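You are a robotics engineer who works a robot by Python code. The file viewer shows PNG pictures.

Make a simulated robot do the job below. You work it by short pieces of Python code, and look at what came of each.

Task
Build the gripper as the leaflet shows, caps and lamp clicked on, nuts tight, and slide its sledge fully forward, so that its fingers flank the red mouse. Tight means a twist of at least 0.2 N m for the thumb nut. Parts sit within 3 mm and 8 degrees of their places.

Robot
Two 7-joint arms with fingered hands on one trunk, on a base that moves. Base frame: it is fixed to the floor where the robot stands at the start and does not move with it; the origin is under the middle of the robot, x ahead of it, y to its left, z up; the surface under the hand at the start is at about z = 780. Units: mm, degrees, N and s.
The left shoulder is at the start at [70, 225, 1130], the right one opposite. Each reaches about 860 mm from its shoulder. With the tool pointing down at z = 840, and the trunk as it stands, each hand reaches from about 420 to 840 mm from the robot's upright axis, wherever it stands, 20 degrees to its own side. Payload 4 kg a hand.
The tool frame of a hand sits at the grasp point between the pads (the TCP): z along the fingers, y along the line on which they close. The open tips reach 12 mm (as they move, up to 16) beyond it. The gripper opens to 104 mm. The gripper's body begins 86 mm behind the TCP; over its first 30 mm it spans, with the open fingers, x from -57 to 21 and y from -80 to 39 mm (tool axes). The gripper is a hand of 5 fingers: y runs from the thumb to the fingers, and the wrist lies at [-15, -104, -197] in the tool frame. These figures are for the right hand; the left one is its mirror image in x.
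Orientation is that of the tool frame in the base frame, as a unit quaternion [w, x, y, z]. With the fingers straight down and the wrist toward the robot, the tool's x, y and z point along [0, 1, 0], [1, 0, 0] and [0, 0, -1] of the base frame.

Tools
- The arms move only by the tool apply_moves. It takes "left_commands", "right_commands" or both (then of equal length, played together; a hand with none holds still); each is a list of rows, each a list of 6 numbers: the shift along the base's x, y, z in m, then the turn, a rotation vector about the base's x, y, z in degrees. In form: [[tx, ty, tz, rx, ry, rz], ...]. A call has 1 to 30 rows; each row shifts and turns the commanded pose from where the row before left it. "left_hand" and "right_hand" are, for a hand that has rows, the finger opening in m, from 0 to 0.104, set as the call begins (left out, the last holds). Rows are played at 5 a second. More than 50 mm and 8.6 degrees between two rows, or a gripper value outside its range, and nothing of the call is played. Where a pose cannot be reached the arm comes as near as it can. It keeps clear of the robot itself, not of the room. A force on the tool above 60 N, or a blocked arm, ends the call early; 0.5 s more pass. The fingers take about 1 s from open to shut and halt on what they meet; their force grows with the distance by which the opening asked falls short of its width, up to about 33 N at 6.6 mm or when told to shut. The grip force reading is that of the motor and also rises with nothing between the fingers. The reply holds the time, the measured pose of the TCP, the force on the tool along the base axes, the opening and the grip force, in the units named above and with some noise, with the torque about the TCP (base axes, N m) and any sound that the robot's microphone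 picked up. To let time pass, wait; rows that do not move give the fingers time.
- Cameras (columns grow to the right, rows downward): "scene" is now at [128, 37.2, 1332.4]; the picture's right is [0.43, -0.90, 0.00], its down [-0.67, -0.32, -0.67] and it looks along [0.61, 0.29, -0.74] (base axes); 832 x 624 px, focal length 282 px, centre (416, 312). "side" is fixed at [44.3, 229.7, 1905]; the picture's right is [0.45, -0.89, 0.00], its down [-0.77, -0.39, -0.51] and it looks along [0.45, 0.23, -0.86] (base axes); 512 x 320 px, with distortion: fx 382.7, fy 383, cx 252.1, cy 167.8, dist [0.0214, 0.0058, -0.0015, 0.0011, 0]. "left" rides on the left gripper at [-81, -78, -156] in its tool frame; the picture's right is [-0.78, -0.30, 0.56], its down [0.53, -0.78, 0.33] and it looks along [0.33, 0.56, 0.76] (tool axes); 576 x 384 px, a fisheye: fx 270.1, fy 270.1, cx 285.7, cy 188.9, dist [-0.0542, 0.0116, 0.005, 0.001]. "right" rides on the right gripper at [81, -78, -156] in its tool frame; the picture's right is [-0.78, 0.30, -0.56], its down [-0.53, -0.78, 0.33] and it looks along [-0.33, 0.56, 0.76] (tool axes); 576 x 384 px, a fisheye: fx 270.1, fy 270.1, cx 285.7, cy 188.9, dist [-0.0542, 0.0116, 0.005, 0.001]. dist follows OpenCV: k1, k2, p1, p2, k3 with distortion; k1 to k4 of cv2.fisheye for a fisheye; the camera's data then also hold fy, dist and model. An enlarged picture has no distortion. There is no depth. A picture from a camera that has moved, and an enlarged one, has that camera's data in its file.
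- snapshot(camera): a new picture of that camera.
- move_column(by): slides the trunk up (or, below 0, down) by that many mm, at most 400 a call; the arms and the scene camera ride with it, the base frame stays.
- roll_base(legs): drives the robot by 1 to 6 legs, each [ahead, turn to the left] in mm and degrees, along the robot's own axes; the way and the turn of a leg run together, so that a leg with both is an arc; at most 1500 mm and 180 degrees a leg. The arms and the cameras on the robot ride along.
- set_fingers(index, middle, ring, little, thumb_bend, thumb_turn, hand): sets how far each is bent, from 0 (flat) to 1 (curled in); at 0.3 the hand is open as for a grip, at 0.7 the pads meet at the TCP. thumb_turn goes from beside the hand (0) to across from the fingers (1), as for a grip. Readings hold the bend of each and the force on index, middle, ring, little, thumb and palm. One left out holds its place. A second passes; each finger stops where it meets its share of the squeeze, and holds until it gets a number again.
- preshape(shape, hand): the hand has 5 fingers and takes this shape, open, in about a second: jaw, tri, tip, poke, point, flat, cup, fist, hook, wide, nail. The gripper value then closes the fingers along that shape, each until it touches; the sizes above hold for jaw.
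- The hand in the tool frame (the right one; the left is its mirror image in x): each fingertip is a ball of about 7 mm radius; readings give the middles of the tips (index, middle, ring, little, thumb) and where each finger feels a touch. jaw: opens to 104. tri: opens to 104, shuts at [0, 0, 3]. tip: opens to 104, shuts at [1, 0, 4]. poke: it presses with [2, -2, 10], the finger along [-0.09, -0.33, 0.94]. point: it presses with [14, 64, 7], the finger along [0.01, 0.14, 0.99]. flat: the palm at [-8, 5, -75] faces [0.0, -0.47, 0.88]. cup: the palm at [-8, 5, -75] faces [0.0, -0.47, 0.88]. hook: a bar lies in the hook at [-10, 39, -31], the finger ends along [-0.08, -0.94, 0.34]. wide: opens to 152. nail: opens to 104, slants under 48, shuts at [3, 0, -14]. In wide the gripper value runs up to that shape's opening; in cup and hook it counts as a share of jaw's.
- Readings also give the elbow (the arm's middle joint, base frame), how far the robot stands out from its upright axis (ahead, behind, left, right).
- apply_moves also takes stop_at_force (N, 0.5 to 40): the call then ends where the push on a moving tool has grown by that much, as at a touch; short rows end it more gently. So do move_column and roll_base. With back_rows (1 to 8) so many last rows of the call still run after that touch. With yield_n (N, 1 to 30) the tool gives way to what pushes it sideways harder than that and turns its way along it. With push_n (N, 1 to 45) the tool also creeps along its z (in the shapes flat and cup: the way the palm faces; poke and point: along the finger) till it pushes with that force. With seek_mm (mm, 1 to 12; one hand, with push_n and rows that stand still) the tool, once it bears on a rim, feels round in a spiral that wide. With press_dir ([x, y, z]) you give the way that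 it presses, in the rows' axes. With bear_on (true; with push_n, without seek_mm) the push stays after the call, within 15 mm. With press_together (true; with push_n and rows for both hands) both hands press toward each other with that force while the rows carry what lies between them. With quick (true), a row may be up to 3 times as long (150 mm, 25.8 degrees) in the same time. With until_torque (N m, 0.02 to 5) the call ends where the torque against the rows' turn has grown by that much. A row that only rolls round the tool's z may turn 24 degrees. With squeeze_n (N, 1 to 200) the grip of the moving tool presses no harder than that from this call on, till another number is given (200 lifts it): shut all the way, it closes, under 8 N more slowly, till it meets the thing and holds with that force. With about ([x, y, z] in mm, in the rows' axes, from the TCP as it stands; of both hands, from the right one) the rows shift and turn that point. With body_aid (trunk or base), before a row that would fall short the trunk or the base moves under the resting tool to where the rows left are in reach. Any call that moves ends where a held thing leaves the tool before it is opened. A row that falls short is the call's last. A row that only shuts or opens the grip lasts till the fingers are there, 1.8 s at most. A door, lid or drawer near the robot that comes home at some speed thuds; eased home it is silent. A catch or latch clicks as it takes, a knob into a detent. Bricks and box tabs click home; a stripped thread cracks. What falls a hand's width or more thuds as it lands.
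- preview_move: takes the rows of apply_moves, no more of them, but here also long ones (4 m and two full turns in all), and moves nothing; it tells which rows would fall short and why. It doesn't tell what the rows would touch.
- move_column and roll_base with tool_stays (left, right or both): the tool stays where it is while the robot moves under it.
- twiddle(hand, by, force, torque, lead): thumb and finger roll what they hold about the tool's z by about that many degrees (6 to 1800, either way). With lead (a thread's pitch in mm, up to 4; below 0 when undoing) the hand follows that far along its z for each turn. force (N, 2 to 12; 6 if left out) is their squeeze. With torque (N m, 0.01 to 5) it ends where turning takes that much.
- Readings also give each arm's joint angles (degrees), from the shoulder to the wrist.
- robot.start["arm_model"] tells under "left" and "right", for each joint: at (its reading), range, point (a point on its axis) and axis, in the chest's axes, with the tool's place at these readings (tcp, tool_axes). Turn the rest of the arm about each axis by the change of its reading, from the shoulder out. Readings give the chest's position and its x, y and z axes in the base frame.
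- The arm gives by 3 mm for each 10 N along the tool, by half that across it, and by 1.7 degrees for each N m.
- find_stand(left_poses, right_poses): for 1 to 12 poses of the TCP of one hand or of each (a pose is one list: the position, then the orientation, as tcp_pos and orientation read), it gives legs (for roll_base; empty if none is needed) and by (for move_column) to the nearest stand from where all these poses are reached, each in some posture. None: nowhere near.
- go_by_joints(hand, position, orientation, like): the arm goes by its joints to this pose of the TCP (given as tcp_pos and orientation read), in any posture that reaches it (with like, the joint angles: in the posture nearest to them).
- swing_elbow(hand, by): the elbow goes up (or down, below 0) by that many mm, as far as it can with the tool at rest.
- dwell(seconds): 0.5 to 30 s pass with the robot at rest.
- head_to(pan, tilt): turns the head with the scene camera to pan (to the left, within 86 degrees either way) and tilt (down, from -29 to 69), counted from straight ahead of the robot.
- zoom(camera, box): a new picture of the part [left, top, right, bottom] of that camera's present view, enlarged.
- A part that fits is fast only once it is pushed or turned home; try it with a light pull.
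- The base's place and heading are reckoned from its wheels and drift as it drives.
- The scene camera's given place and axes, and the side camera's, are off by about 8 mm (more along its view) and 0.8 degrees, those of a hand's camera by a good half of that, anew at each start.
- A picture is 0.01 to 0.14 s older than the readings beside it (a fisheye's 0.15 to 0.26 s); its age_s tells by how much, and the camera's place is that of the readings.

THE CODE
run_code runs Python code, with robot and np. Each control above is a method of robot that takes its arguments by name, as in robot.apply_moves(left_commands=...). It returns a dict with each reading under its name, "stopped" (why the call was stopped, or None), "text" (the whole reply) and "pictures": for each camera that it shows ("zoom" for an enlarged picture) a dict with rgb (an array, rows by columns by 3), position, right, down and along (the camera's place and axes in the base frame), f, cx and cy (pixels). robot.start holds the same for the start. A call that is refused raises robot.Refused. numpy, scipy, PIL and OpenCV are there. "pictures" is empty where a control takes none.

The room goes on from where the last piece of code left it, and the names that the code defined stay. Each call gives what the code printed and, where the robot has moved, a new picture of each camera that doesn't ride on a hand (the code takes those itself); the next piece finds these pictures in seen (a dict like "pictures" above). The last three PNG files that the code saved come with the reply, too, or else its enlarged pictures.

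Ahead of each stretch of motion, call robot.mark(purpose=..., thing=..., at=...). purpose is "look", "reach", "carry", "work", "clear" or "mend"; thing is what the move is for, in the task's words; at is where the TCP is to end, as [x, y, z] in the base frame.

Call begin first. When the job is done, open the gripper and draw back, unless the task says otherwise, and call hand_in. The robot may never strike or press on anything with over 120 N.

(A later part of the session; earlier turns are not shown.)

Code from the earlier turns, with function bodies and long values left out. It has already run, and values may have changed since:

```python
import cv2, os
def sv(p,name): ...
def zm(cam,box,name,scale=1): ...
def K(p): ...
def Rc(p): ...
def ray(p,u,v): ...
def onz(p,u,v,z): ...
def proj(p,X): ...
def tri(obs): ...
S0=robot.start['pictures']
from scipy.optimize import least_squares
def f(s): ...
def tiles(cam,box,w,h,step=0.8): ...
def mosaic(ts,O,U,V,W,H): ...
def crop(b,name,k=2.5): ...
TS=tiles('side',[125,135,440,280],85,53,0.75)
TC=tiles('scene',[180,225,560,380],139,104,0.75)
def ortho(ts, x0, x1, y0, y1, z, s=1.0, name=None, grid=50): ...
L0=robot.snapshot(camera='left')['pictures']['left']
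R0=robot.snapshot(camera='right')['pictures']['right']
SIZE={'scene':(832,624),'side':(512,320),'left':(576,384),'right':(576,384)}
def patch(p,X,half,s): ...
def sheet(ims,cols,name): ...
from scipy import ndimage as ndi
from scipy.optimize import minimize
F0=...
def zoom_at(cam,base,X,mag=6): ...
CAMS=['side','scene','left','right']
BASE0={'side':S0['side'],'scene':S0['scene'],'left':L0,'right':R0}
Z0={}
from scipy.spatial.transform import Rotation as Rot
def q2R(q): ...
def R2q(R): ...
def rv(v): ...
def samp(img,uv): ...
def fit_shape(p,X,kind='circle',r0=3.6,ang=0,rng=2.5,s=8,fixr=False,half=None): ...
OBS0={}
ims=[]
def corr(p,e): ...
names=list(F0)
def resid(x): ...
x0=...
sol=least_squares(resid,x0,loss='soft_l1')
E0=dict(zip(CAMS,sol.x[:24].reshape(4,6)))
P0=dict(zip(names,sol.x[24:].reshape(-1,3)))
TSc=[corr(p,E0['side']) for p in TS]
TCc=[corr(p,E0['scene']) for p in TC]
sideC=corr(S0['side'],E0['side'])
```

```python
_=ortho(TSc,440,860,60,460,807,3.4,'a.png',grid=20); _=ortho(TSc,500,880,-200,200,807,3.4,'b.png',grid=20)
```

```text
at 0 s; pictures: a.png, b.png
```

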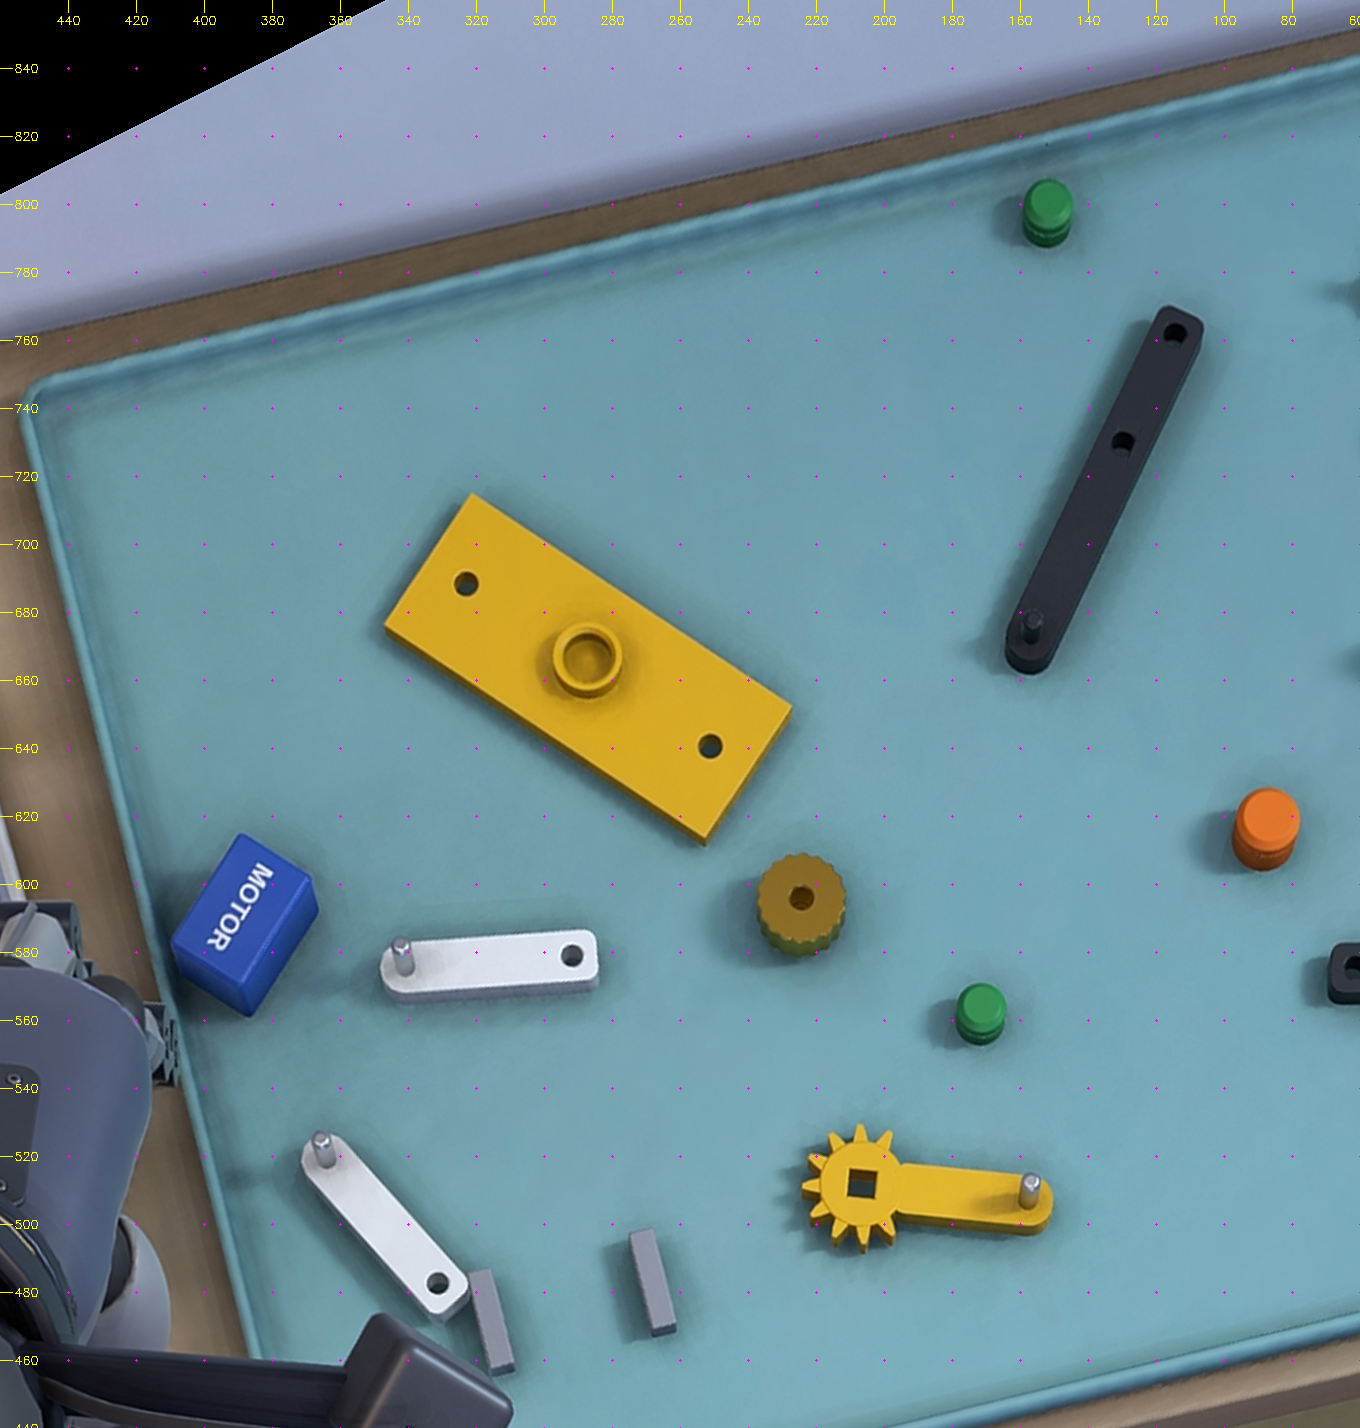

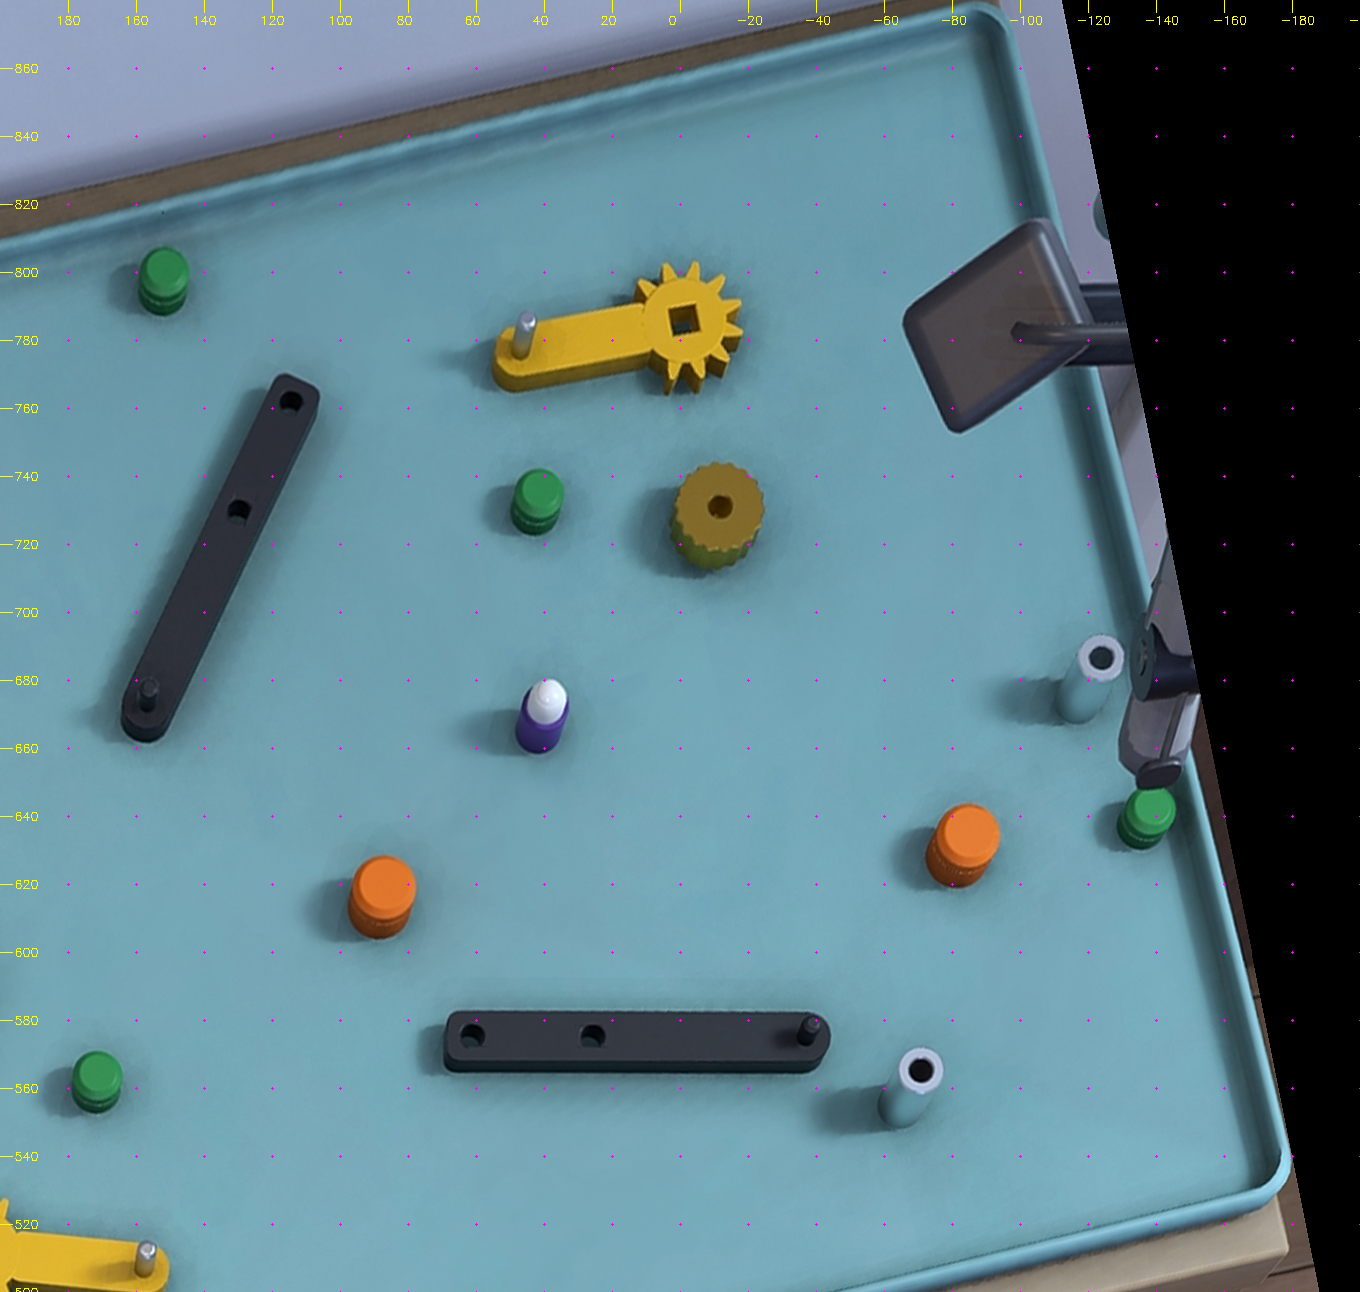

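```python
AM=robot.start['arm_model']
def rodr(a,t):
    Kx=np.array([[0,-a[2],a[1]],[a[2],0,-a[0]],[-a[1],a[0],0]]); return np.eye(3)+np.sin(t)*Kx+(1-np.cos(t))*Kx@Kx
class Arm:
    def __init__(s,h):
        m=AM[h]; s.h=h; s.at=np.array(m['at']); s.rng=np.array(m['range']); s.pt=np.array(m['point']); s.ax=np.array(m['axis']); s.ax/=np.linalg.norm(s.ax,axis=1)[:,None]
        s.tcp=np.array(m['tcp']); s.R=np.array(m['tool_axes']).T
    def fk(s,q):
        R=np.eye(3); t=np.zeros(3); P=[];A=[]
        for i in range(7):
            P.append(R@s.pt[i]+t); A.append(R@s.ax[i])
            Ri=rodr(s.ax[i],np.radians(q[i]-s.at[i])); t=t+R@(s.pt[i]-Ri@s.pt[i]); R=R@Ri
        return R@s.tcp+t,R@s.R,np.array(P),np.array(A)
    def ik(s,p,R,q0,it=60,center=0.0):
        q=np.array(q0,float); mid=s.rng.mean(1); hw=(s.rng[:,1]-s.rng[:,0])/2
        for k in range(it):
            x,Rx,P,A=s.fk(q); e=np.r_[p-x,200*Rot.from_matrix(R@Rx.T).as_rotvec()]
            J=np.vstack([np.cross(A,x-P).T,200*A.T]); Ji=J.T@np.linalg.inv(J@J.T+25*np.eye(6))
            dq=np.degrees(Ji@e)
            if center and k<it-8:
                u=(q-mid)/hw; dq+=(np.eye(7)-np.linalg.pinv(J)@J)@(-center*u**7)
            m=np.abs(dq).max()
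            if m>15: dq*=15/m
            q=np.clip(q+dq,s.rng[:,0],s.rng[:,1])
            if m<.02: break
        x,Rx,P,A=s.fk(q); err=np.linalg.norm(np.r_[p-x,200*Rot.from_matrix(R@Rx.T).as_rotvec()])
        return q,err,P
ARM={h:Arm(h) for h in('left','right')}
def Rdown(psi):
    c,s_=np.cos(np.radians(psi)),np.sin(np.radians(psi))
    return np.array([[-s_,c,0],[c,s_,0],[0,0,-1.]])
def tochest(p,R,st):
    Z=rv([0,0,st[2]]); return Z.T@(np.array(p,float)-np.array([st[0],st[1],st[3]])),Z.T@R
def yawrange(h,p,st,step=10):
    a=ARM[h]; q0=[40,50,-40,70,-60,60,-50] if h=='right' else [40,50,40,70,60,-60,50]
    pc,_=tochest(p,np.eye(3),st); psi0=np.degrees(np.arctan2(p[1]-st[1],p[0]-st[0]))+(15 if h=='right' else -15); psi0=round(psi0/10)*10
    q,e,P=a.ik(*tochest(p,Rdown(psi0),st),q0,center=10)
    if e>1: return None
    out=[]
    for sg in(-1,1):
        qq=q.copy(); ps=psi0
        while abs(ps-psi0)<220:
            q2,e,P=a.ik(*tochest(p,Rdown(ps+sg*step),st),qq,it=25,center=15)
            mg=np.minimum(q2-a.rng[:,0],a.rng[:,1]-q2).min()
            if e>1 or mg<3: break
            qq=q2; ps+=sg*step
        out.append(ps)
    return out
nvec=np.array([np.cos(np.radians(13.4)),np.sin(np.radians(13.4))]); tvec=np.array([-nvec[1],nvec[0]])
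PK={'motor':(584,386,815),'gA':(510,190,805),'gB':(783,14,805),'l1':(578,316,805),'l2':(500,348,805),'f1':(576,12,805),'f2':(718,135,805),'g1':(560,172,805),'g2':(731,42,805),'g3':(795,152,805),'g4':(638,-137,805),'o1':(615,87,805),'o2':(630,-83,805),'s1':(559,-67,812),'s2':(678,-120,812),'plate':(665,287,805),'n1':(593,224,805),'n2':(728,-11,805),'lamp':(668,41,805),
 'knob0':(427,800,840),'motorT':(514,694,840),'gearT':(524,650,830),'tipT':(520,525,845),'rearT':(506,719,860)}
import time
for n_,t_,hd,zc in [(130,160,13.4,1130),(130,160,13.4,1230),(150,260,13.4,1200)]:
    b=n_*nvec+t_*tvec; st=(b[0],b[1],hd,zc); print(np.round(st))
    for k,p in PK.items(): print('  ',k,'R',yawrange('right',p,st),'L',yawrange('left',p,st))
```

```text
[  89.  186.   13. 1130.]
   motor R None L [-200, 110]
   gA R [-200, 80] L [-230, 30]
   gB R [-120, 30] L None
   l1 R [-190, 80] L [-210, 30]
   l2 R [-60, 250] L [-210, 60]
   f1 R [-220, 50] L [-90, -20]
   f2 R [-140, 50] L [-70, 10]
   g1 R [-210, 70] L [-160, 70]
   g2 R [-160, 40] L None
   g3 R [-80, 40] L None
   g4 R [-240, 20] L None
   o1 R [-220, 50] L [-110, 20]
   o2 R [-230, 30] L None
   s1 R [-230, 40] L None
   s2 R [-230, 20] L None
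   plate R [-100, 60] L [-120, 90]
   n1 R [-200, 70] L [-160, 90]
   n2 R [-220, 30] L None
   lamp R [-220, 40] L [-60, -30]
   knob0 R None L [-140, 170]
   motorT R None L [-160, 150]
   gearT R None L [-170, 140]
   tipT R None L [-200, 110]
   rearT R None L [-140, 160]
[  89.  186.   13. 1230.]
   motor R [-50, 150] L [-190, 90]
   gA R None L [-190, 50]
   gB R [-100, 30] L None
   l1 R [-110, 80] L [-200, 80]
   l2 R [-40, 240] L [-210, 80]
   f1 R None L [-80, -30]
   f2 R [-110, 50] L [-50, -10]
   g1 R [-210, 10] L [-150, 60]
   g2 R [-130, 40] L None
   g3 R [-70, 30] L None
   g4 R [-240, 20] L None
   o1 R [-220, 60] L [-90, 10]
   o2 R [-230, 30] L None
   s1 R None L None
   s2 R [-230, 20] L None
   plate R [-80, 60] L [-100, 80]
   n1 R [-200, 70] L [-140, 70]
   n2 R [-140, 30] L None
   lamp R [-220, 50] L None
   knob0 R None L [-130, 230]
   motorT R None L [-150, 210]
   gearT R None L [-160, 210]
   tipT R None L [-200, 110]
   rearT R None L [-150, 220]
[  86.  288.   13. 1200.]
   motor R [-190, 80] L [-200, 70]
   gA R None L [-140, 30]
   gB R [-110, 20] L None
   l1 R [-200, 70] L [-150, 50]
   l2 R [-200, 90] L [-230, 60]
   f1 R [-230, 30] L None
   f2 R [-150, 40] L None
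   g1 R [-220, 0] L [-110, 10]
   g2 R [-150, 30] L None
   g3 R [-90, 30] L None
   g4 R [-240, 10] L None
   o1 R [-230, 40] L None
   o2 R [-240, 20] L None
   s1 R [-240, -20] L None
   s2 R [-180, 10] L None
   plate R [-210, 60] L [-90, 40]
   n1 R [-210, 60] L [-120, 30]
   n2 R [-150, 20] L None
   lamp R [-230, 30] L None
   knob0 R None L [-170, 90]
   motorT R None L [-180, 120]
   gearT R None L [-190, 110]
   tipT R [-30, 170] L [-210, 80]
   rearT R None L [-180, 130]
at 0 s; pictures: none, as the robot has not moved
```

```python
for h in ARM:
    x,R,P,A=ARM[h].fk(np.zeros(7)); print(h,x,'\n',R,'\n',np.c_[P,A])
def dec3(Rs,a1,a2,a3):
    # Rs (N,3,3) = rot(a1,t1) rot(a2,t2) rot(a3,t3); both branches
    v=Rs@a3; d=v@a1
    A=a1@a3-(a1@a2)*(a2@a3); B=a1@np.cross(a2,a3); C=d-(a1@a2)*(a2@a3)
    ph=np.arctan2(B,A); ac=np.arccos(np.clip(C/np.hypot(A,B),-1,1)); out=[]
    for sg in(1,-1):
        t2=ph+sg*ac; R2=Rot.from_rotvec(t2[:,None]*a2).as_matrix(); w=R2@a3
        t1=np.arctan2(np.cross(w,v)@a1,(w*v).sum(1)-(w@a1)*(v@a1))
        R3=np.transpose(Rot.from_rotvec(t1[:,None]*a1).as_matrix()@R2,(0,2,1))@Rs
        t3=Rot.from_matrix(R3).as_rotvec()@a3
        out.append((np.degrees(np.c_[t1,t2,t3])+180)%360-180)
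    return out
for h,a in ARM.items():
    a.x0,a.R0,a.P0,a.A0=a.fk(np.zeros(7)); a.S=a.P0[1]; a.W0=a.P0[5]; a.wt=a.R0.T@(a.W0-a.x0)
    a.q4=np.linspace(2,144,600); a.W4=np.array([a.P0[3]+rodr(a.A0[3],np.radians(t))@(a.W0-a.P0[3]) for t in a.q4]); a.D4=np.linalg.norm(a.W4-a.S,axis=1)
    print(a.wt,a.D4.max(),a.q4[a.D4.argmax()],a.D4.min())
def allik(h,p,R,n=72):
    a=ARM[h]; W=p+R@a.wt; d=np.linalg.norm(W-a.S); i0=a.D4.argmax()
    if d>a.D4.max() or d<a.D4.min(): return None
    q4=np.interp(-d,-a.D4[i0:],a.q4[i0:]); R4=rodr(a.A0[3],np.radians(q4)); w=a.P0[3]+R4@(a.W0-a.P0[3])-a.S; u=(W-a.S)/d; w/=np.linalg.norm(w)
    c=np.cross(w,u); Ra=rodr(c/np.linalg.norm(c),np.arctan2(np.linalg.norm(c),w@u))
    R3=Rot.from_rotvec(np.linspace(0,2*np.pi,n,endpoint=False)[:,None]*u).as_matrix()@Ra
    El=a.S+R3@(a.P0[3]-a.S); Rw=np.transpose(R3@R4,(0,2,1))@R@a.R0.T
    Q=[];EE=[]
    for s1 in dec3(R3,*a.A0[:3]):
        for s2 in dec3(Rw,*a.A0[4:]):
            Q.append(np.c_[s1,np.full(n,q4),s2]); EE.append(El)
    Q=np.vstack(Q); EE=np.vstack(EE); mg=np.minimum(Q-a.rng[:,0],a.rng[:,1]-Q).min(1)
    return Q,EE,mg,d
def best(h,p,R,st,branch=None):
    r=allik(h,*tochest(p,R,st))
    if r is None: return -99,None
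    Q,EE,mg,d=r; sg=1 if h=='left' else -1
    ok=(EE[:,2]+st[3]>930)&((sg*EE[:,1]>200)|(EE[:,0]>260))&(Q[:,5]*sg<0 if branch is None else Q[:,5]*sg*branch<0)
    if not ok.any(): return -99,None
    i=np.argmax(np.where(ok,mg,-999)); return mg[i],Q[i]
def yawrange(h,p,st,m=5):
    s=''
    for ps in range(-180,180,15): 
        g=best(h,p,Rdown(ps),st)[0]; s+=('#' if g>15 else '+' if g>m else '.' )+('|' if ps in(-105,-15,75) else '')
    return s
for n_,t_,hd,zc in [(130,160,13.4,1130),(130,160,13.4,1230),(150,260,13.4,1200)]:
    b=n_*nvec+t_*tvec; st=(b[0],b[1],hd,zc); print(np.round(st))
    for k,p in PK.items(): print('  %7s'%k,'R',yawrange('right',p,st),'   L',yawrange('left',p,st))
```

```text
left [  34.73  209.94 -860.29] 
 [[ 0.   0.8 -0.6]
 [ 1.   0.   0. ]
 [ 0.  -0.6 -0.8]] 
 [[  69.8   154.8     0.1     0.     -1.     -0.  ]
 [  69.8   224.8     0.1     1.      0.      0.  ]
 [  69.79  224.87  -98.96   -0.     -0.      1.  ]
 [  89.85  224.83 -329.92   -0.     -1.     -0.  ]
 [  69.87  224.86 -429.17   -0.     -0.      1.  ]
 [  69.94  224.92 -639.91   -0.     -1.     -0.  ]
 [  69.96  224.93 -694.89   -0.     -0.      1.  ]]
right [  34.52 -210.07 -860.24] 
 [[ 0.   0.8 -0.6]
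 [ 1.  -0.   0. ]
 [ 0.  -0.6 -0.8]] 
 [[  69.8  -155.2     0.1     0.     -1.     -0.  ]
 [  69.71 -225.2     0.1    -1.      0.     -0.  ]
 [  69.72 -225.13  -98.94    0.      0.     -1.  ]
 [  89.79 -225.18 -329.89   -0.     -1.     -0.  ]
 [  69.78 -225.11 -429.07    0.      0.     -1.  ]
 [  69.76 -225.11 -639.87   -0.     -1.     -0.  ]
 [  69.77 -225.09 -694.85    0.      0.     -1.  ]]
[  15.03 -104.48 -197.21] 641.2526914542227 7.215358931552587 236.54606095104208
[ -14.99 -104.46 -197.22] 641.225868487334 7.215358931552587 236.66751185402734
[  89.  186.   13. 1130.]
    motor R ......|..+++#|######|#####+    L ######|######|######|#++..+
       gA R ######|######|+++++#|+#####    L +#####|######|###+++|....++
       gB R ....+#|######|##+###|##....    L ......|......|......|......
       l1 R ##++++|++####|######|######    L ######|######|######|++..++
       l2 R ##++++|+++++#|######|######    L ######|######|#####+|...+##
       f1 R ######|####++|++####|######    L ......|+++++.|......|......
       f2 R ...++#|######|####+#|#####.    L ......|..++++|+.....|......
       g1 R ######|######|#####+|######    L .++###|######|###++.|......
       g2 R .+++##|######|###+##|#####+    L ......|......|......|......
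       g3 R ......|.#####|###+##|#.....    L ......|......|......|......
       g4 R ######|######|######|######    L ......|......|......|......
       o1 R ######|######|####+#|######    L .....+|+####+|+.....|......
       o2 R ######|######|######|######    L ......|......|......|......
       s1 R ######|##++++|++####|######    L ......|......|......|......
       s2 R ######|######|######|######    L ......|......|......|......
    plate R .....+|+#####|#####+|#####.    L ....+#|######|#####+|+.....
       n1 R ######|######|#####+|######    L .++###|######|####++|+.....
       n2 R ++####|######|###+##|#####+    L ......|......|......|......
     lamp R ######|######|###+##|######    L ......|...+..|......|......
    knob0 R ......|......|......|......    L ###++#|######|######|######
   motorT R ......|......|......|......    L +#++##|######|######|####++
    gearT R ......|......|......|......    L ++####|######|######|###+.+
     tipT R ......|......|..++##|+++...    L ######|######|######|#+...+
    rearT R ......|......|......|......    L ##++##|######|######|####++
[  89.  186.   13. 1230.]
    motor R ......|...++#|######|####+.    L +#####|######|######|#++...
       gA R ######|######|++..##|######    L ++####|######|###+++|......
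       gB R ......|######|##+###|#.....    L ......|......|......|......
       l1 R #+...+|++####|###+##|######    L +#####|######|######|#+...+
       l2 R #++++.|++++##|###++#|######    L ######|######|#####+|+..+##
       f1 R ######|####++|..####|######    L ......|.++++.|......|......
       f2 R .....#|######|######|###...    L ......|...+++|......|......
       g1 R ######|######|++.+##|######    L ...+##|######|###++.|......
       g2 R ....##|######|######|###...    L ......|......|......|......
       g3 R ......|..####|######|......    L ......|......|......|......
       g4 R ######|####++|######|######    L ......|......|......|......
       o1 R ######|######|+.+###|######    L ......|++###+|+.....|......
       o2 R ######|####++|+#####|######    L ......|......|......|......
       s1 R ######|####+.|.+####|######    L ......|......|......|......
       s2 R ######|#####+|######|######    L ......|......|......|......
    plate R ......|.+####|######|####..    L ......|######|#####+|......
       n1 R ######|######|#+++##|######    L ...+##|######|####++|......
       n2 R ...###|######|######|###...    L ......|......|......|......
     lamp R ######|######|++####|######    L ......|......|......|......
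    knob0 R ......|......|......|......    L ###++#|######|######|######
   motorT R ......|......|......|......    L ##+###|######|######|####++
    gearT R ......|......|......|......    L +#+###|######|######|###+++
     tipT R ......|......|..++++|++....    L ######|######|######|#+...+
    rearT R ......|......|......|......    L ##++##|######|######|####++
[  86.  288.   13. 1200.]
    motor R ###+++|######|######|######    L ++####|######|######|++...+
       gA R ######|#####+|...###|######    L ...++#|######|++....|......
       gB R .....#|######|######|......    L ......|......|......|......
       l1 R ######|######|#++##+|######    L ..+###|######|####++|......
       l2 R ######|######|#+++##|######    L ######|######|#####+|...++#
       f1 R ######|####+.|+#####|######    L ......|......|......|......
       f2 R ..####|######|######|####..    L ......|......|......|......
       g1 R ######|#####+|..+###|######    L .....+|#####+|+.....|......
       g2 R ..+###|######|######|###...    L ......|......|......|......
       g3 R ......|######|######|#.....    L ......|......|......|......
       g4 R ######|######|######|######    L ......|......|......|......
       o1 R ######|#####+|++####|######    L ......|......|......|......
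       o2 R ######|####++|######|######    L ......|......|......|......
       s1 R ######|###+++|######|######    L ......|......|......|......
       s2 R +#####|######|######|##+...    L ......|......|......|......
    plate R #++###|######|######|######    L ......|+#####|##+...|......
       n1 R ######|######|+++###|######    L .....+|######|#++...|......
       n2 R ..####|######|######|##....    L ......|......|......|......
     lamp R ######|#####+|######|######    L ......|......|......|......
    knob0 R ......|......|......|......    L +#####|######|######|###+++
   motorT R ......|......|......|......    L +#####|######|######|##+...
    gearT R ......|......|...+++|++....    L +#####|######|######|##+...
     tipT R ......|....++|######|#####+    L ######|######|######|+...+#
    rearT R ......|......|......|......    L ++####|######|######|##+...
at 0 s; pictures: none, as the robot has not moved
```

```python
L0c=corr(L0,E0['left']); R0c=corr(R0,E0['right'])
rim=[(R0c,80,685),(R0c,150,650),(R0c,250,690),(R0c,305,765),(L0c,1140,466),(L0c,1040,485),(L0c,975,560),(L0c,955,640),(L0c,1010,755)]
for z in(100,200,250,300,350):
    print(z,[np.round(np.linalg.norm(onz(p,u/2,v/2,z)[:2])) for p,u,v in rim],onz(R0c,75,325,z))
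PK['nearT']=(490,635,830); PK['farT']=(560,650,830)
for n_,t_,hd,zc in [(150,370,13.4,1150),(150,370,35,1150),(150,370,35,1230),(150,340,50,1200)]:
    b=n_*nvec+t_*tvec; st=(b[0],b[1],hd,zc); print(np.round(st))
    for k,p in PK.items(): print('  %7s'%k,'R',yawrange('right',p,st),'   L',yawrange('left',p,st))
```

```text
0.0), np.float64(266.0), np.float64(285.0), np.float64(283.0), np.float64(261.0)] [256.74 136.53 300.  ]
350 [np.float64(260.0), np.float64(299.0), np.float64(299.0), np.float64(268.0), np.float64(237.0), np.float64(269.0), np.float64(292.0), np.float64(290.0), np.float64(255.0)] [268.46 131.29 350.  ]
[  60.  395.   13. 1150.]
    motor R ######|######|#####+|######    L ....##|######|###++.|......
       gA R ######|###+++|+++###|######    L ......|.+++..|......|......
       gB R .....#|######|####..|......    L ......|......|......|......
       l1 R ######|######|######|######    L .....+|######|++....|......
       l2 R ######|#####+|++++#+|######    L ..+###|######|##++..|......
       f1 R ######|######|######|######    L ......|......|......|......
       f2 R ..+###|######|######|###...    L ......|......|......|......
       g1 R ######|#####+|+#####|######    L ......|......|......|......
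       g2 R ...###|######|######|#.....    L ......|......|......|......
       g3 R ......|######|######|......    L ......|......|......|......
       g4 R ..####|######|######|......    L ......|......|......|......
       o1 R ######|######|######|######    L ......|......|......|......
       o2 R ######|######|######|##....    L ......|......|......|......
       s1 R ######|######|######|######    L ......|......|......|......
       s2 R ...###|######|#####.|......    L ......|......|......|......
    plate R ######|######|######|######    L ......|...++.|......|......
       n1 R ######|######|+#####|######    L ......|..++..|......|......
       n2 R ...+##|######|######|......    L ......|......|......|......
     lamp R ######|######|######|####++    L ......|......|......|......
    knob0 R ......|......|......|......    L ######|######|##++##|#+...+
   motorT R ......|......|++####|+##+..    L ######|######|######|#+...+
    gearT R ......|.....+|+#####|+###+.    L ######|######|######|#+...+
     tipT R ###+++|++####|######|+#####    L ######|######|######|++..+#
    rearT R ......|......|.++###|+#+...    L ######|######|######|#++..+
    nearT R ......|....++|######|+####+    L ######|######|######|+...+#
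     farT R ......|.....+|#####+|###+..    L +#####|######|######|#++..+
[  60.  395.   35. 1150.]
    motor R ######|#####+|++++##|######    L ......|......|......|......
       gA R ######|++....|..+++#|######    L ......|......|......|......
       gB R ...###|######|#####.|......    L ......|......|......|......
       l1 R ######|####++|++++##|######    L ......|......|......|......
       l2 R ######|##++..|.....+|+#####    L ......|.+++++|......|......
       f1 R ######|###+##|######|######    L ......|......|......|......
       f2 R ######|######|######|######    L ......|......|......|......
       g1 R ######|#++++.|+++###|######    L ......|......|......|......
       g2 R +#####|######|######|##+...    L ......|......|......|......
       g3 R ...###|######|######|#+....    L ......|......|......|......
       g4 R ######|######|######|......    L ......|......|......|......
       o1 R ######|####+#|######|######    L ......|......|......|......
       o2 R ######|######|######|###++#    L ......|......|......|......
       s1 R ######|######|######|######    L ......|......|......|......
       s2 R .#####|######|#####.|......    L ......|......|......|......
    plate R ######|######|######|######    L ......|......|......|......
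       n1 R ######|###+++|++####|######    L ......|......|......|......
       n2 R .#####|######|######|#.....    L ......|......|......|......
     lamp R ######|######|######|######    L ......|......|......|......
    knob0 R ......|.....+|+#####|#+###+    L ++####|######|######|##++..
   motorT R ##++++|+++###|######|######    L ...+##|######|######|##++..
    gearT R #####+|######|######|######    L ...+##|######|######|+++...
     tipT R ######|######|#+++##|+#####    L ....+#|######|###++.|......
    rearT R ##....|.+++##|######|######    L ..++##|######|######|##+++.
    nearT R ######|######|######|#+####    L +++###|######|######|+++...
     farT R ###+++|+#####|######|.#####    L .....+|######|######|+.....
[  60.  395.   35. 1230.]
    motor R ######|######|+..###|######    L ......|......|......|......
       gA R ######|##++..|.+####|######    L ......|......|......|......
       gB R ....##|######|####+.|......    L ......|......|......|......
       l1 R ######|#####+|..+###|######    L ......|......|......|......
       l2 R ######|####++|...+##|######    L ......|..++++|......|......
       f1 R ######|##+..#|######|######    L ......|......|......|......
       f2 R ######|#####+|######|######    L ......|......|......|......
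       g1 R ######|###+..|.+####|######    L ......|......|......|......
       g2 R ..####|######|######|#.....    L ......|......|......|......
       g3 R ....##|######|######|+.....    L ......|......|......|......
       g4 R .+####|######|####..|......    L ......|......|......|......
       o1 R ######|###+.+|######|######    L ......|......|......|......
       o2 R ######|######|######|#....+    L ......|......|......|......
       s1 R ######|##++##|######|######    L ......|......|......|......
       s2 R ..####|######|####..|......    L ......|......|......|......
    plate R ######|#####+|.+####|######    L ......|......|......|......
       n1 R ######|####+.|.+####|######    L ......|......|......|......
       n2 R ..+###|######|######|......    L ......|......|......|......
     lamp R ######|####+#|######|######    L ......|......|......|......
    knob0 R ......|......|++####|#####+    L .+####|######|######|###+..
   motorT R ##....|+++###|######|######    L .....#|######|######|#+++..
    gearT R ####++|######|######|######    L .....#|######|######|++....
     tipT R ######|######|##+++#|######    L .....+|######|###++.|......
    rearT R #.....|..++##|######|######    L ....##|######|######|##+++.
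    nearT R ######|######|###++#|######    L ..++##|######|######|#+++..
     farT R ##...+|+#####|######|######    L ......|+#####|#####+|+.....
[  67.  366.   50. 1200.]
    motor R ######|#####+|...+##|######    L ......|......|......|......
       gA R #####+|++....|.+++##|######    L ......|......|......|......
       gB R ...###|######|#####+|......    L ......|......|......|......
       l1 R ######|###++.|..++##|######    L ......|......|......|......
       l2 R ######|##++..|....++|+#####    L ......|......|......|......
       f1 R ######|##+.+#|######|######    L ......|......|......|......
       f2 R ######|####++|######|######    L ......|......|......|......
       g1 R ######|#+++..|++####|######    L ......|......|......|......
       g2 R ######|######|######|###++#    L ......|......|......|......
       g3 R ..####|######|######|##....    L ......|......|......|......
       g4 R ######|######|#####.|......    L ......|......|......|......
       o1 R ######|###+.+|######|######    L ......|......|......|......
       o2 R ######|######|######|#####+    L ......|......|......|......
       s1 R ######|##++##|######|######    L ......|......|......|......
       s2 R .#####|######|#####.|......    L ......|......|......|......
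    plate R ######|#####+|.+####|######    L ......|......|......|......
       n1 R ######|###++.|.+####|######    L ......|......|......|......
       n2 R .#####|######|######|#.....    L ......|......|......|......
     lamp R ######|###++#|######|######    L ......|......|......|......
    knob0 R ##....|...++#|######|######    L ......|######|######|###++.
   motorT R ######|######|######|######    L ......|.+####|#####+|+.....
    gearT R ######|######|######|######    L ......|.+####|####++|......
     tipT R ######|######|#++.++|######    L ......|.++###|+++...|......
    rearT R ####++|+#####|######|######    L ......|.+####|######|+.....
    nearT R ######|######|###++#|#+####    L ......|+#####|####++|......
     farT R ######|######|######|######    L ......|...+##|##++..|......
at 0 s; pictures: none, as the robot has not moved
```

```python
for z in(100,150,200,250,300):
    print(z,[int(np.linalg.norm(onz(p,u/2,v/2,z)[:2])) for p,u,v in rim])
def pathmargin(h,poses,st,q0=None):
    sg=1 if h=='left' else -1; prevQ=None; hist=[]
    for p,R in poses:
        r=allik(h,*tochest(p,R,st),n=72)
        if r is None: return -99,None
        Q,EE,mg,d=r
        ok=(EE[:,2]+st[3]>950)&((sg*EE[:,1]>200)|(EE[:,0]>280))&(Q[:,5]*sg<0)&(mg>-10)&(Q[:,1]>-23)&(Q[:,1]<90 )
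        Q=Q[ok]; mg=mg[ok]
        if len(Q)==0: return -99,None
        if prevQ is None: val=mg; arg=None
        else:
            D=np.abs(Q[:,None]-prevQ[None]).max(2); V=np.where(D<28,val[None],-99); arg=V.argmax(1); val=np.minimum(V.max(1),mg)
        hist.append((Q,arg)); prevQ=Q
    i=val.argmax(); m=val[i]; qs=[]
    for Q,arg in hist[::-1]:
        qs.append(Q[i]); 
        if arg is not None: i=arg[i]
    return m,np.array(qs[::-1])
def carry(p0,a0,p1,a1,n=14,zc=900):
    p0=np.array(p0,float);p1=np.array(p1,float); o=[(p0,Rdown(a0))]
    for s_ in np.linspace(0,1,n):
        p=p0+(p1-p0)*s_; p[2]=zc; o.append((p,Rdown(a0+(a1-a0)*s_)))
    return o+[(p1,Rdown(a1))]
sdir=np.array([np.cos(np.radians(-74.35)),np.sin(np.radians(-74.35))]); vdir=np.array([-sdir[1],sdir[0]])
def SL(u,v,z,o=(506,719)): return np.r_[np.array(o)+u*sdir+v*vdir,z]
OPT={'motor':[(PK['motor'],-32,SL(26,0,838),15.6)],
'gA far':[(PK['gA'],-5.4,SL(81,35,827),64.6)],'gB near':[(PK['gB'],12,SL(81,-35,827),147)],
'gA near':[(PK['gA'],-5.4,SL(81,-35,827),-33)],'gB far':[(PK['gB'],-168,SL(81,35,827),64.6),(PK['gB'],12,SL(81,35,827),-115)],
'l1 near':[(PK['l1'],2,SL(118,-31,827),149.6),(PK['l1'],182,SL(118,-31,827),-30)],'l2 far':[(PK['l2'],132,SL(118,31,827),61.6)],
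'l1 far':[(PK['l1'],182,SL(118,31,827),61.6),(PK['l1'],-178,SL(118,31,827),61.6)],'l2 near':[(PK['l2'],132,SL(118,-31,827),-30),(PK['l2'],-48,SL(118,-31,827),149.6)],
'f1 far':[(PK['f1'],0,SL(145,50,835),10.6)],'f2 near':[(PK['f2'],-115,SL(145,-50,835),21),(PK['f2'],65,SL(145,-50,835),201)],
'f1 near':[(PK['f1'],0,SL(145,-50,835),20.6)],'f2 far':[(PK['f2'],-115,SL(145,50,835),11),(PK['f2'],65,SL(145,50,835),191)],
'plate':[(PK['plate'],-33.5,SL(43,0,848),15.6)],'g4':[(PK['g4'],13,SL(97,-54,845),60)],'s2':[(PK['s2'],13,SL(0,0,845),60)],'g3':[(PK['g3'],13,SL(97,54,845),60)],'n2':[(PK['n2'],13,SL(0,0,860),60)]}
for n_,t_,hd,zc in [(150,370,25,1130),(150,370,25,1200),(150,370,35,1130),(150,370,35,1200),(150,330,45,1150),(120,370,40,1150)]:
    b=n_*nvec+t_*tvec; st=(b[0],b[1],hd,zc)
    print(np.round(st),{k:[int(pathmargin('right',carry(*o),st)[0]) for o in v] for k,v in OPT.items()})
```

```text
100 [272, 262, 252, 261, 321, 265, 256, 258, 300]
150 [266, 268, 261, 259, 301, 264, 263, 264, 288]
200 [262, 275, 270, 259, 282, 264, 270, 270, 277]
250 [259, 283, 279, 261, 265, 264, 277, 276, 268]
300 [258, 290, 289, 263, 250, 266, 284, 283, 260]
[  60.  395.   25. 1130.] {'motor': [21], 'gA far': [-99], 'gB near': [4], 'gA near': [-99], 'gB far': [-99, -99], 'l1 near': [-99, -99], 'l2 far': [-99], 'l1 far': [-99, 15], 'l2 near': [-99, -99], 'f1 far': [5], 'f2 near': [11, 25], 'f1 near': [-99], 'f2 far': [11, 11], 'plate': [23], 'g4': [-99], 's2': [-99], 'g3': [19], 'n2': [-99]}
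[  60.  395.   25. 1200.] {'motor': [21], 'gA far': [-99], 'gB near': [17], 'gA near': [-99], 'gB far': [-99, -99], 'l1 near': [-99, -99], 'l2 far': [-99], 'l1 far': [-99, 18], 'l2 near': [-99, -99], 'f1 far': [8], 'f2 near': [16, 27], 'f1 near': [1], 'f2 far': [16, -99], 'plate': [25], 'g4': [-99], 's2': [-99], 'g3': [23], 'n2': [-99]}
[  60.  395.   35. 1130.] {'motor': [12], 'gA far': [-99], 'gB near': [6], 'gA near': [-99], 'gB far': [-99, -99], 'l1 near': [-99, -99], 'l2 far': [-99], 'l1 far': [-99, 14], 'l2 near': [-99, -99], 'f1 far': [0], 'f2 near': [5, 27], 'f1 near': [-99], 'f2 far': [6, 19], 'plate': [17], 'g4': [-99], 's2': [-99], 'g3': [13], 'n2': [-99]}
[  60.  395.   35. 1200.] {'motor': [15], 'gA far': [-99], 'gB near': [20], 'gA near': [-99], 'gB far': [-99, -99], 'l1 near': [-99, -99], 'l2 far': [-99], 'l1 far': [-99, 17], 'l2 near': [-99, -99], 'f1 far': [3], 'f2 near': [13, 29], 'f1 near': [-99], 'f2 far': [13, 23], 'plate': [20], 'g4': [-99], 's2': [-99], 'g3': [14], 'n2': [-99]}
[  69.  356.   45. 1150.] {'motor': [9], 'gA far': [-99], 'gB near': [6], 'gA near': [-99], 'gB far': [-99, -99], 'l1 near': [-99, -99], 'l2 far': [-99], 'l1 far': [-99, 14], 'l2 near': [-99, -99], 'f1 far': [-99], 'f2 near': [-7, 25], 'f1 near': [-99], 'f2 far': [-8, 24], 'plate': [6], 'g4': [-99], 's2': [-99], 'g3': [13], 'n2': [-99]}
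[  31.  388.   40. 1150.] {'motor': [15], 'gA far': [-99], 'gB near': [15], 'gA near': [-99], 'gB far': [-99, -99], 'l1 near': [-4, -99], 'l2 far': [-99], 'l1 far': [-99, 13], 'l2 near': [-99, -99], 'f1 far': [2], 'f2 near': [6, 25], 'f1 near': [-99], 'f2 far': [6, 18], 'plate': [19], 'g4': [-99], 's2': [-99], 'g3': [10], 'n2': [-99]}
at 0 s; pictures: none, as the robot has not moved
```

```python
def pathmargin(h,poses,st,q0=None):
    sg=1 if h=='left' else -1; prevQ=None; hist=[]
    for k,(p,R) in enumerate(poses):
        r=allik(h,*tochest(p,R,st),n=60)
        if r is None: return -99,k
        Q,EE,mg,d=r
        mg=np.minimum(Q-ARM[h].rng[:,0],ARM[h].rng[:,1]-Q)[:,[0,1,2,4,5,6]].min(1); mg=np.minimum(mg,(641-d)*1.5)
        ok=(EE[:,2]+st[3]>920)&((sg*EE[:,1]>200)|(EE[:,0]>280))&(Q[:,5]*sg<0)&(mg>-20)
        Q=Q[ok]; mg=mg[ok]
        if len(Q)==0: return -98,k
        if prevQ is None: val=mg; arg=None
        else:
            D=np.abs(Q[:,None]-prevQ[None]).max(2); V=np.where(D<35,val[None],-97); arg=V.argmax(1); val=np.minimum(V.max(1),mg)
        hist.append((Q,arg)); prevQ=Q
    i=val.argmax(); m=val[i]; qs=[]
    for Q,arg in hist[::-1]:
        qs.append(Q[i]); 
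        if arg is not None: i=arg[i]
    return m,np.array(qs[::-1])
def carry(p0,a0,p1,a1,n=16,zc=880,bow=0,tim=1):
    p0=np.array(p0,float);p1=np.array(p1,float); o=[(p0,Rdown(a0))]
    for s_ in np.linspace(0,1,n):
        p=p0+(p1-p0)*s_; p[2]=zc; p[:2]+=nvec*bow*np.sin(np.pi*s_); 
        w=s_**tim if tim>=1 else 1-(1-s_)**(1/tim)
        o.append((p,Rdown(a0+(a1-a0)*w)))
    return o+[(p1,Rdown(a1))]
def bestcarry(h,o,st):
    return max(int(pathmargin(h,carry(*o,bow=b,tim=t),st)[0]) for b in(0,90) for t in(.5,1,2))
t0=time.time()
for n_,t_,hd,zc in [(150,370,13.4,1150),(150,420,13.4,1150),(150,370,25,1200),(90,370,30,1150),(90,400,25,1100),(150,400,20,1250)]:
    b=n_*nvec+t_*tvec; st=(b[0],b[1],hd,zc)
    print((n_,t_,hd,zc),{k:[bestcarry('right',o,st) for o in v] for k,v in OPT.items()},time.time()-t0)
```

```text
(150, 370, 13.4, 1150) {'motor': [11], 'gA far': [-99], 'gB near': [14], 'gA near': [-99], 'gB far': [-99, -99], 'l1 near': [-97, -97], 'l2 far': [-15], 'l1 far': [-15, 17], 'l2 near': [-97, -97], 'f1 far': [28], 'f2 near': [15, 13], 'f1 near': [25], 'f2 far': [15, -99], 'plate': [14], 'g4': [-97], 's2': [-97], 'g3': [21], 'n2': [-97]} 4.020952463150024
(150, 420, 13.4, 1150) {'motor': [20], 'gA far': [7], 'gB near': [19], 'gA near': [7], 'gB far': [-99, -99], 'l1 near': [-16, -97], 'l2 far': [-8], 'l1 far': [-11, 17], 'l2 near': [-97, -97], 'f1 far': [32], 'f2 near': [17, 20], 'f1 near': [27], 'f2 far': [17, -99], 'plate': [23], 'g4': [-97], 's2': [-97], 'g3': [6], 'n2': [-15]} 8.541400671005249
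(150, 370, 25, 1200) {'motor': [21], 'gA far': [-99], 'gB near': [17], 'gA near': [-99], 'gB far': [-99, -99], 'l1 near': [-12, -97], 'l2 far': [-14], 'l1 far': [-17, 19], 'l2 near': [-97, -97], 'f1 far': [14], 'f2 near': [17, 27], 'f1 near': [14], 'f2 far': [17, -99], 'plate': [25], 'g4': [-97], 's2': [-97], 'g3': [24], 'n2': [-97]} 12.90396761894226
(90, 370, 30, 1150) {'motor': [22], 'gA far': [5], 'gB near': [17], 'gA near': [5], 'gB far': [-99, -99], 'l1 near': [-3, -97], 'l2 far': [-10], 'l1 far': [-10, 15], 'l2 near': [-97, -97], 'f1 far': [27], 'f2 near': [15, 21], 'f1 near': [27], 'f2 far': [15, -99], 'plate': [28], 'g4': [-97], 's2': [-97], 'g3': [13], 'n2': [-97]} 17.467471599578857
(90, 400, 25, 1100) {'motor': [24], 'gA far': [18], 'gB near': [19], 'gA near': [18], 'gB far': [-99, -99], 'l1 near': [-6, -97], 'l2 far': [-12], 'l1 far': [-12, 12], 'l2 near': [-97, -97], 'f1 far': [26], 'f2 near': [12, 17], 'f1 near': [26], 'f2 far': [12, -99], 'plate': [27], 'g4': [-97], 's2': [-97], 'g3': [3], 'n2': [-18]} 22.0610933303833
(150, 400, 20, 1250) {'motor': [20], 'gA far': [-8], 'gB near': [22], 'gA near': [-8], 'gB far': [-99, -99], 'l1 near': [-11, -97], 'l2 far': [2], 'l1 far': [2, 20], 'l2 near': [-97, -97], 'f1 far': [13], 'f2 near': [16, 24], 'f1 near': [13], 'f2 far': [22, -99], 'plate': [22], 'g4': [-5], 's2': [-97], 'g3': [14], 'n2': [-97]} 27.509567499160767
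at 0 s; pictures: none, as the robot has not moved
```

```python
b=120*nvec+400*tvec; st=(b[0],b[1],22,1150); print(st)
def best(h,p,R,st,branch=1):
    r=allik(h,*tochest(p,R,st))
    if r is None: return -99,None
    Q,EE,mg,d=r; sg=1 if h=='left' else -1
    mg=np.minimum(Q-ARM[h].rng[:,0],ARM[h].rng[:,1]-Q)[:,[0,1,2,4,5,6]].min(1)
    ok=(EE[:,2]+st[3]>930)&((sg*EE[:,1]>200)|(EE[:,0]>260))&(Q[:,5]*sg*branch<0)
    if not ok.any(): return -99,None
    i=np.argmax(np.where(ok,mg,-999)); return mg[i],np.r_[Q[i],EE[i,2]+st[3]]
for k in('g4','l2','gearT'):
    print(k)
    for ps in range(-180,180,30):
        m,q=best('right',PK[k],Rdown(ps),st); m2,q2=best('right',PK[k],Rdown(ps),st,-1)
        print('  ',ps,int(m),None if q is None else q.round(),int(m2),None if q2 is None else q2.round())
```

```text
(np.float64(24.033943987464653), np.float64(416.92009970305753), 22, 1150)
g4
   -180 -99 None -99 None
   -150 -99 None -99 None
   -120 46 [  73.   23.   97.   52.   66.   67. -105. 1060.] 46 [  73.   23.   97.   52. -114.  -67.   75. 1060.]
   -90 39 [  62.   84.  -87.   71. -122.   75.  -69. 1127.] 41 [ 48.  18.  70.  71. -62. -72.  37. 949.]
   -60 44 [ -19.  100.  -23.   80. -119.   45.  -81. 1192.] 53 [  46.   93.  -76.   80.   54.  -54.   92. 1152.]
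   -30 48 [  35.   99.  -73.   80. -114.   27. -118. 1178.] 49 [-14.  51.  40.  80.  36. -66.  21. 957.]
   0 45 [  -3.  101.  -50.   70.  -13.   17.  127. 1198.] 50 [-15.  55.  43.  70.  63. -63. -22. 974.]
   30 50 [ -14.   70.   24.   49.  -77.   64.  116. 1043.] 50 [ -14.   70.   24.   49.  103.  -64.  -64. 1043.]
   60 -99 None -99 None
   90 -99 None -99 None
   120 -99 None -99 None
   150 -99 None -99 None
l2
   -180 32 [  88.   47. -114.   92.  -58.   82.   58. 1135.] 32 [  88.   47. -114.   92.  122.  -82. -122. 1135.]
   -150 24 [  94.   38. -122.   93.  -63.   88.   38. 1156.] 24 [  94.   38. -122.   93.  117.  -88. -142. 1156.]
   -120 22 [  95.   33. -124.   99.  -75.   92.   22. 1165.] 15 [  87.   37. -113.   99.   99. -100. -157. 1130.]
   -90 18 [  95.   33. -124.  108.  -92.   96.    6. 1162.] -1 [  98.   31. -129.  108.   91.  -92. -173. 1180.]
   -60 18 [  95.   36. -125.  119. -111.   96.  -11. 1162.] 6 [  81.   41. -108.  119.   61. -108.  164. 1101.]
   -30 21 [  92.   44. -125.  129. -133.   94.  -34. 1148.] 21 [  92.   44. -125.  129.   47.  -94.  146. 1148.]
   0 12 [  98.   53. -135.  135. -152.   77.  -58. 1164.] 31 [  77.   60. -111.  135.   26.  -83.  110. 1103.]
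   30 11 [  14.   64.  -39.  134. -152.   68. -128. 1002.] 56 [  58.   72.  -89.  134.   26.  -59.   71. 1087.]
   60 21 [  81.   76. -111.  127. -130.   33. -150. 1127.] 70 [  44.   76.  -71.  127.   54.  -41.   20. 1085.]
   90 32 [   7.   48.  -11.  116. -105.   77.  140.  932.] 68 [  55.   74.  -78.  116.   93.  -42.  -36. 1090.]
   120 55 [  64.   67.  -84.  105.  -69.   59.  107. 1086.] 52 [  64.   67.  -84.  105.  111.  -59.  -73. 1086.]
   150 43 [  81.   57. -104.   97.  -59.   72.   80. 1114.] 42 [  81.   57. -104.   97.  121.  -72. -100. 1114.]
gearT
   -180 10 [  78.  -13.  -90.   17.  -66.  103.   53. 1085.] 10 [  78.  -13.  -90.   17.  114. -103. -127. 1085.]
   -150 -99 None -99 None
   -120 -99 None -99 None
   -90 1 [  80.  -21. -102.   27.  -99.  113.  -20. 1092.] 1 [  80.  -21. -102.   27.   81. -113.  160. 1092.]
   -60 9 [  85.  -13. -108.   54. -103.  105.  -31. 1115.] 9 [  85.  -13. -108.   54.   77. -105.  149. 1115.]
   -30 18 [  88.   -5. -111.   74. -113.   95.  -46. 1134.] 18 [  88.   -5. -111.   74.   67.  -95.  134. 1134.]
   0 28 [  86.    6. -107.   89. -129.   86.  -67. 1120.] 28 [  86.    6. -107.   89.   51.  -86.  113. 1120.]
   30 32 [  92.   12. -115.   96. -131.   62.  -86. 1156.] 39 [  74.   17.  -93.   96.   38.  -75.   79. 1063.]
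   60 37 [  88.   21. -109.   95. -125.   44. -125. 1132.] 46 [  73.   23.  -89.   95.   49.  -56.   43. 1058.]
   90 12 [  46.   12.  -46.   86. -126.   75.  160.  935.] 46 [  75.   24.  -90.   86.   80.  -47.   -7. 1068.]
   120 40 [  76.   18.  -89.   70.  -72.   58.  125. 1071.] 40 [  76.   18.  -89.   70.  108.  -58.  -55. 1071.]
   150 29 [  78.    6.  -91.   49.  -60.   79.   89. 1081.] 29 [  78.    6.  -91.   49.  120.  -79.  -91. 1081.]
at 0 s; pictures: none, as the robot has not moved
```

```python
def pathmargin(h,poses,st,br=-1):
    sg=1 if h=='left' else -1; prevQ=None; hist=[]
    for k,(p,R) in enumerate(poses):
        r=allik(h,*tochest(p,R,st),n=60)
        if r is None: return -99,k
        Q,EE,mg,d=r
        mg=np.minimum(Q-ARM[h].rng[:,0],ARM[h].rng[:,1]-Q)[:,[0,1,2,4,5,6]].min(1); mg=np.minimum(mg,(641-d)*1.5)
        ok=(EE[:,2]+st[3]>940)&((sg*EE[:,1]>200)|(EE[:,0]>280))&(Q[:,5]*sg*br<0)&(mg>-20)
        Q=Q[ok]; mg=mg[ok]
        if len(Q)==0: return -98,k
        if prevQ is None: val=mg; arg=None
        else:
            D=np.abs(Q[:,None]-prevQ[None]).max(2); V=np.where(D<35,val[None],-97); arg=V.argmax(1); val=np.minimum(V.max(1),mg)
        hist.append((Q,arg)); prevQ=Q
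    i=val.argmax(); m=val[i]; qs=[]
    for Q,arg in hist[::-1]:
        qs.append(Q[i]); 
        if arg is not None: i=arg[i]
    return m,np.array(qs[::-1])
OPT['g3']=[(PK['g3'],13,SL(97,54,845),60),(PK['g3'],-30,SL(97,54,845),60)]
OPT['rear']=[(PK['n1'],15,SL(0,0,860),15),(PK['n1'],60,SL(0,0,860),105)]
for n_,t_,hd,zc in [(150,400,13.4,1150),(150,400,22,1150),(150,400,22,1200),(130,390,28,1130),(130,390,28,1180),(150,380,32,1180),(110,380,35,1130)]:
    b=n_*nvec+t_*tvec; st=(b[0],b[1],hd,zc)
    print((n_,t_,hd,zc),{k:[bestcarry('right',o,st) for o in v] for k,v in OPT.items()})
```

```text
(150, 400, 13.4, 1150) {'motor': [17], 'gA far': [35], 'gB near': [25], 'gA near': [10], 'gB far': [-99, -99], 'l1 near': [30, 15], 'l2 far': [41], 'l1 far': [21, -12], 'l2 near': [15, 11], 'f1 far': [33], 'f2 near': [15, 18], 'f1 near': [36], 'f2 far': [15, -99], 'plate': [20], 'g4': [41], 's2': [23], 'g3': [36, 36], 'n2': [23], 'rear': [12, 22]}
(150, 400, 22, 1150) {'motor': [21], 'gA far': [-99], 'gB near': [39], 'gA near': [-99], 'gB far': [-99, -99], 'l1 near': [36, 22], 'l2 far': [43], 'l1 far': [23, -11], 'l2 near': [22, 8], 'f1 far': [30], 'f2 near': [14, 23], 'f1 near': [30], 'f2 far': [14, 8], 'plate': [29], 'g4': [39], 's2': [34], 'g3': [49, 47], 'n2': [34], 'rear': [23, 35]}
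(150, 400, 22, 1200) {'motor': [23], 'gA far': [31], 'gB near': [37], 'gA near': [17], 'gB far': [-99, -99], 'l1 near': [39, 21], 'l2 far': [47], 'l1 far': [25, -3], 'l2 near': [21, 8], 'f1 far': [37], 'f2 near': [17, 26], 'f1 near': [33], 'f2 far': [17, -99], 'plate': [29], 'g4': [43], 's2': [34], 'g3': [47, 47], 'n2': [34], 'rear': [22, 34]}
(130, 390, 28, 1130) {'motor': [22], 'gA far': [-99], 'gB near': [43], 'gA near': [-99], 'gB far': [-99, -99], 'l1 near': [36, 20], 'l2 far': [43], 'l1 far': [20, -14], 'l2 near': [22, 9], 'f1 far': [23], 'f2 near': [13, 24], 'f1 near': [23], 'f2 far': [13, 12], 'plate': [25], 'g4': [34], 's2': [38], 'g3': [55, 44], 'n2': [41], 'rear': [28, 41]}
(130, 390, 28, 1180) {'motor': [22], 'gA far': [-99], 'gB near': [44], 'gA near': [-99], 'gB far': [-99, -99], 'l1 near': [39, 22], 'l2 far': [48], 'l1 far': [24, -2], 'l2 near': [22, 8], 'f1 far': [31], 'f2 near': [16, 27], 'f1 near': [31], 'f2 far': [16, 2], 'plate': [29], 'g4': [39], 's2': [40], 'g3': [54, 48], 'n2': [40], 'rear': [28, 40]}
(150, 380, 32, 1180) {'motor': [18], 'gA far': [-99], 'gB near': [47], 'gA near': [-99], 'gB far': [-99, -7], 'l1 near': [37, 17], 'l2 far': [49], 'l1 far': [24, -12], 'l2 near': [17, 2], 'f1 far': [26], 'f2 near': [16, 30], 'f1 near': [26], 'f2 far': [16, 21], 'plate': [27], 'g4': [33], 's2': [38], 'g3': [57, 47], 'n2': [42], 'rear': [30, 39]}
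(110, 380, 35, 1130) {'motor': [20], 'gA far': [-99], 'gB near': [42], 'gA near': [-99], 'gB far': [-99, -99], 'l1 near': [38, 19], 'l2 far': [41], 'l1 far': [19, -18], 'l2 near': [21, 8], 'f1 far': [19], 'f2 near': [9, 24], 'f1 near': [19], 'f2 far': [9, 12], 'plate': [24], 'g4': [30], 's2': [35], 'g3': [57, 43], 'n2': [41], 'rear': [34, 37]}
at 0 s; pictures: none, as the robot has not moved
```

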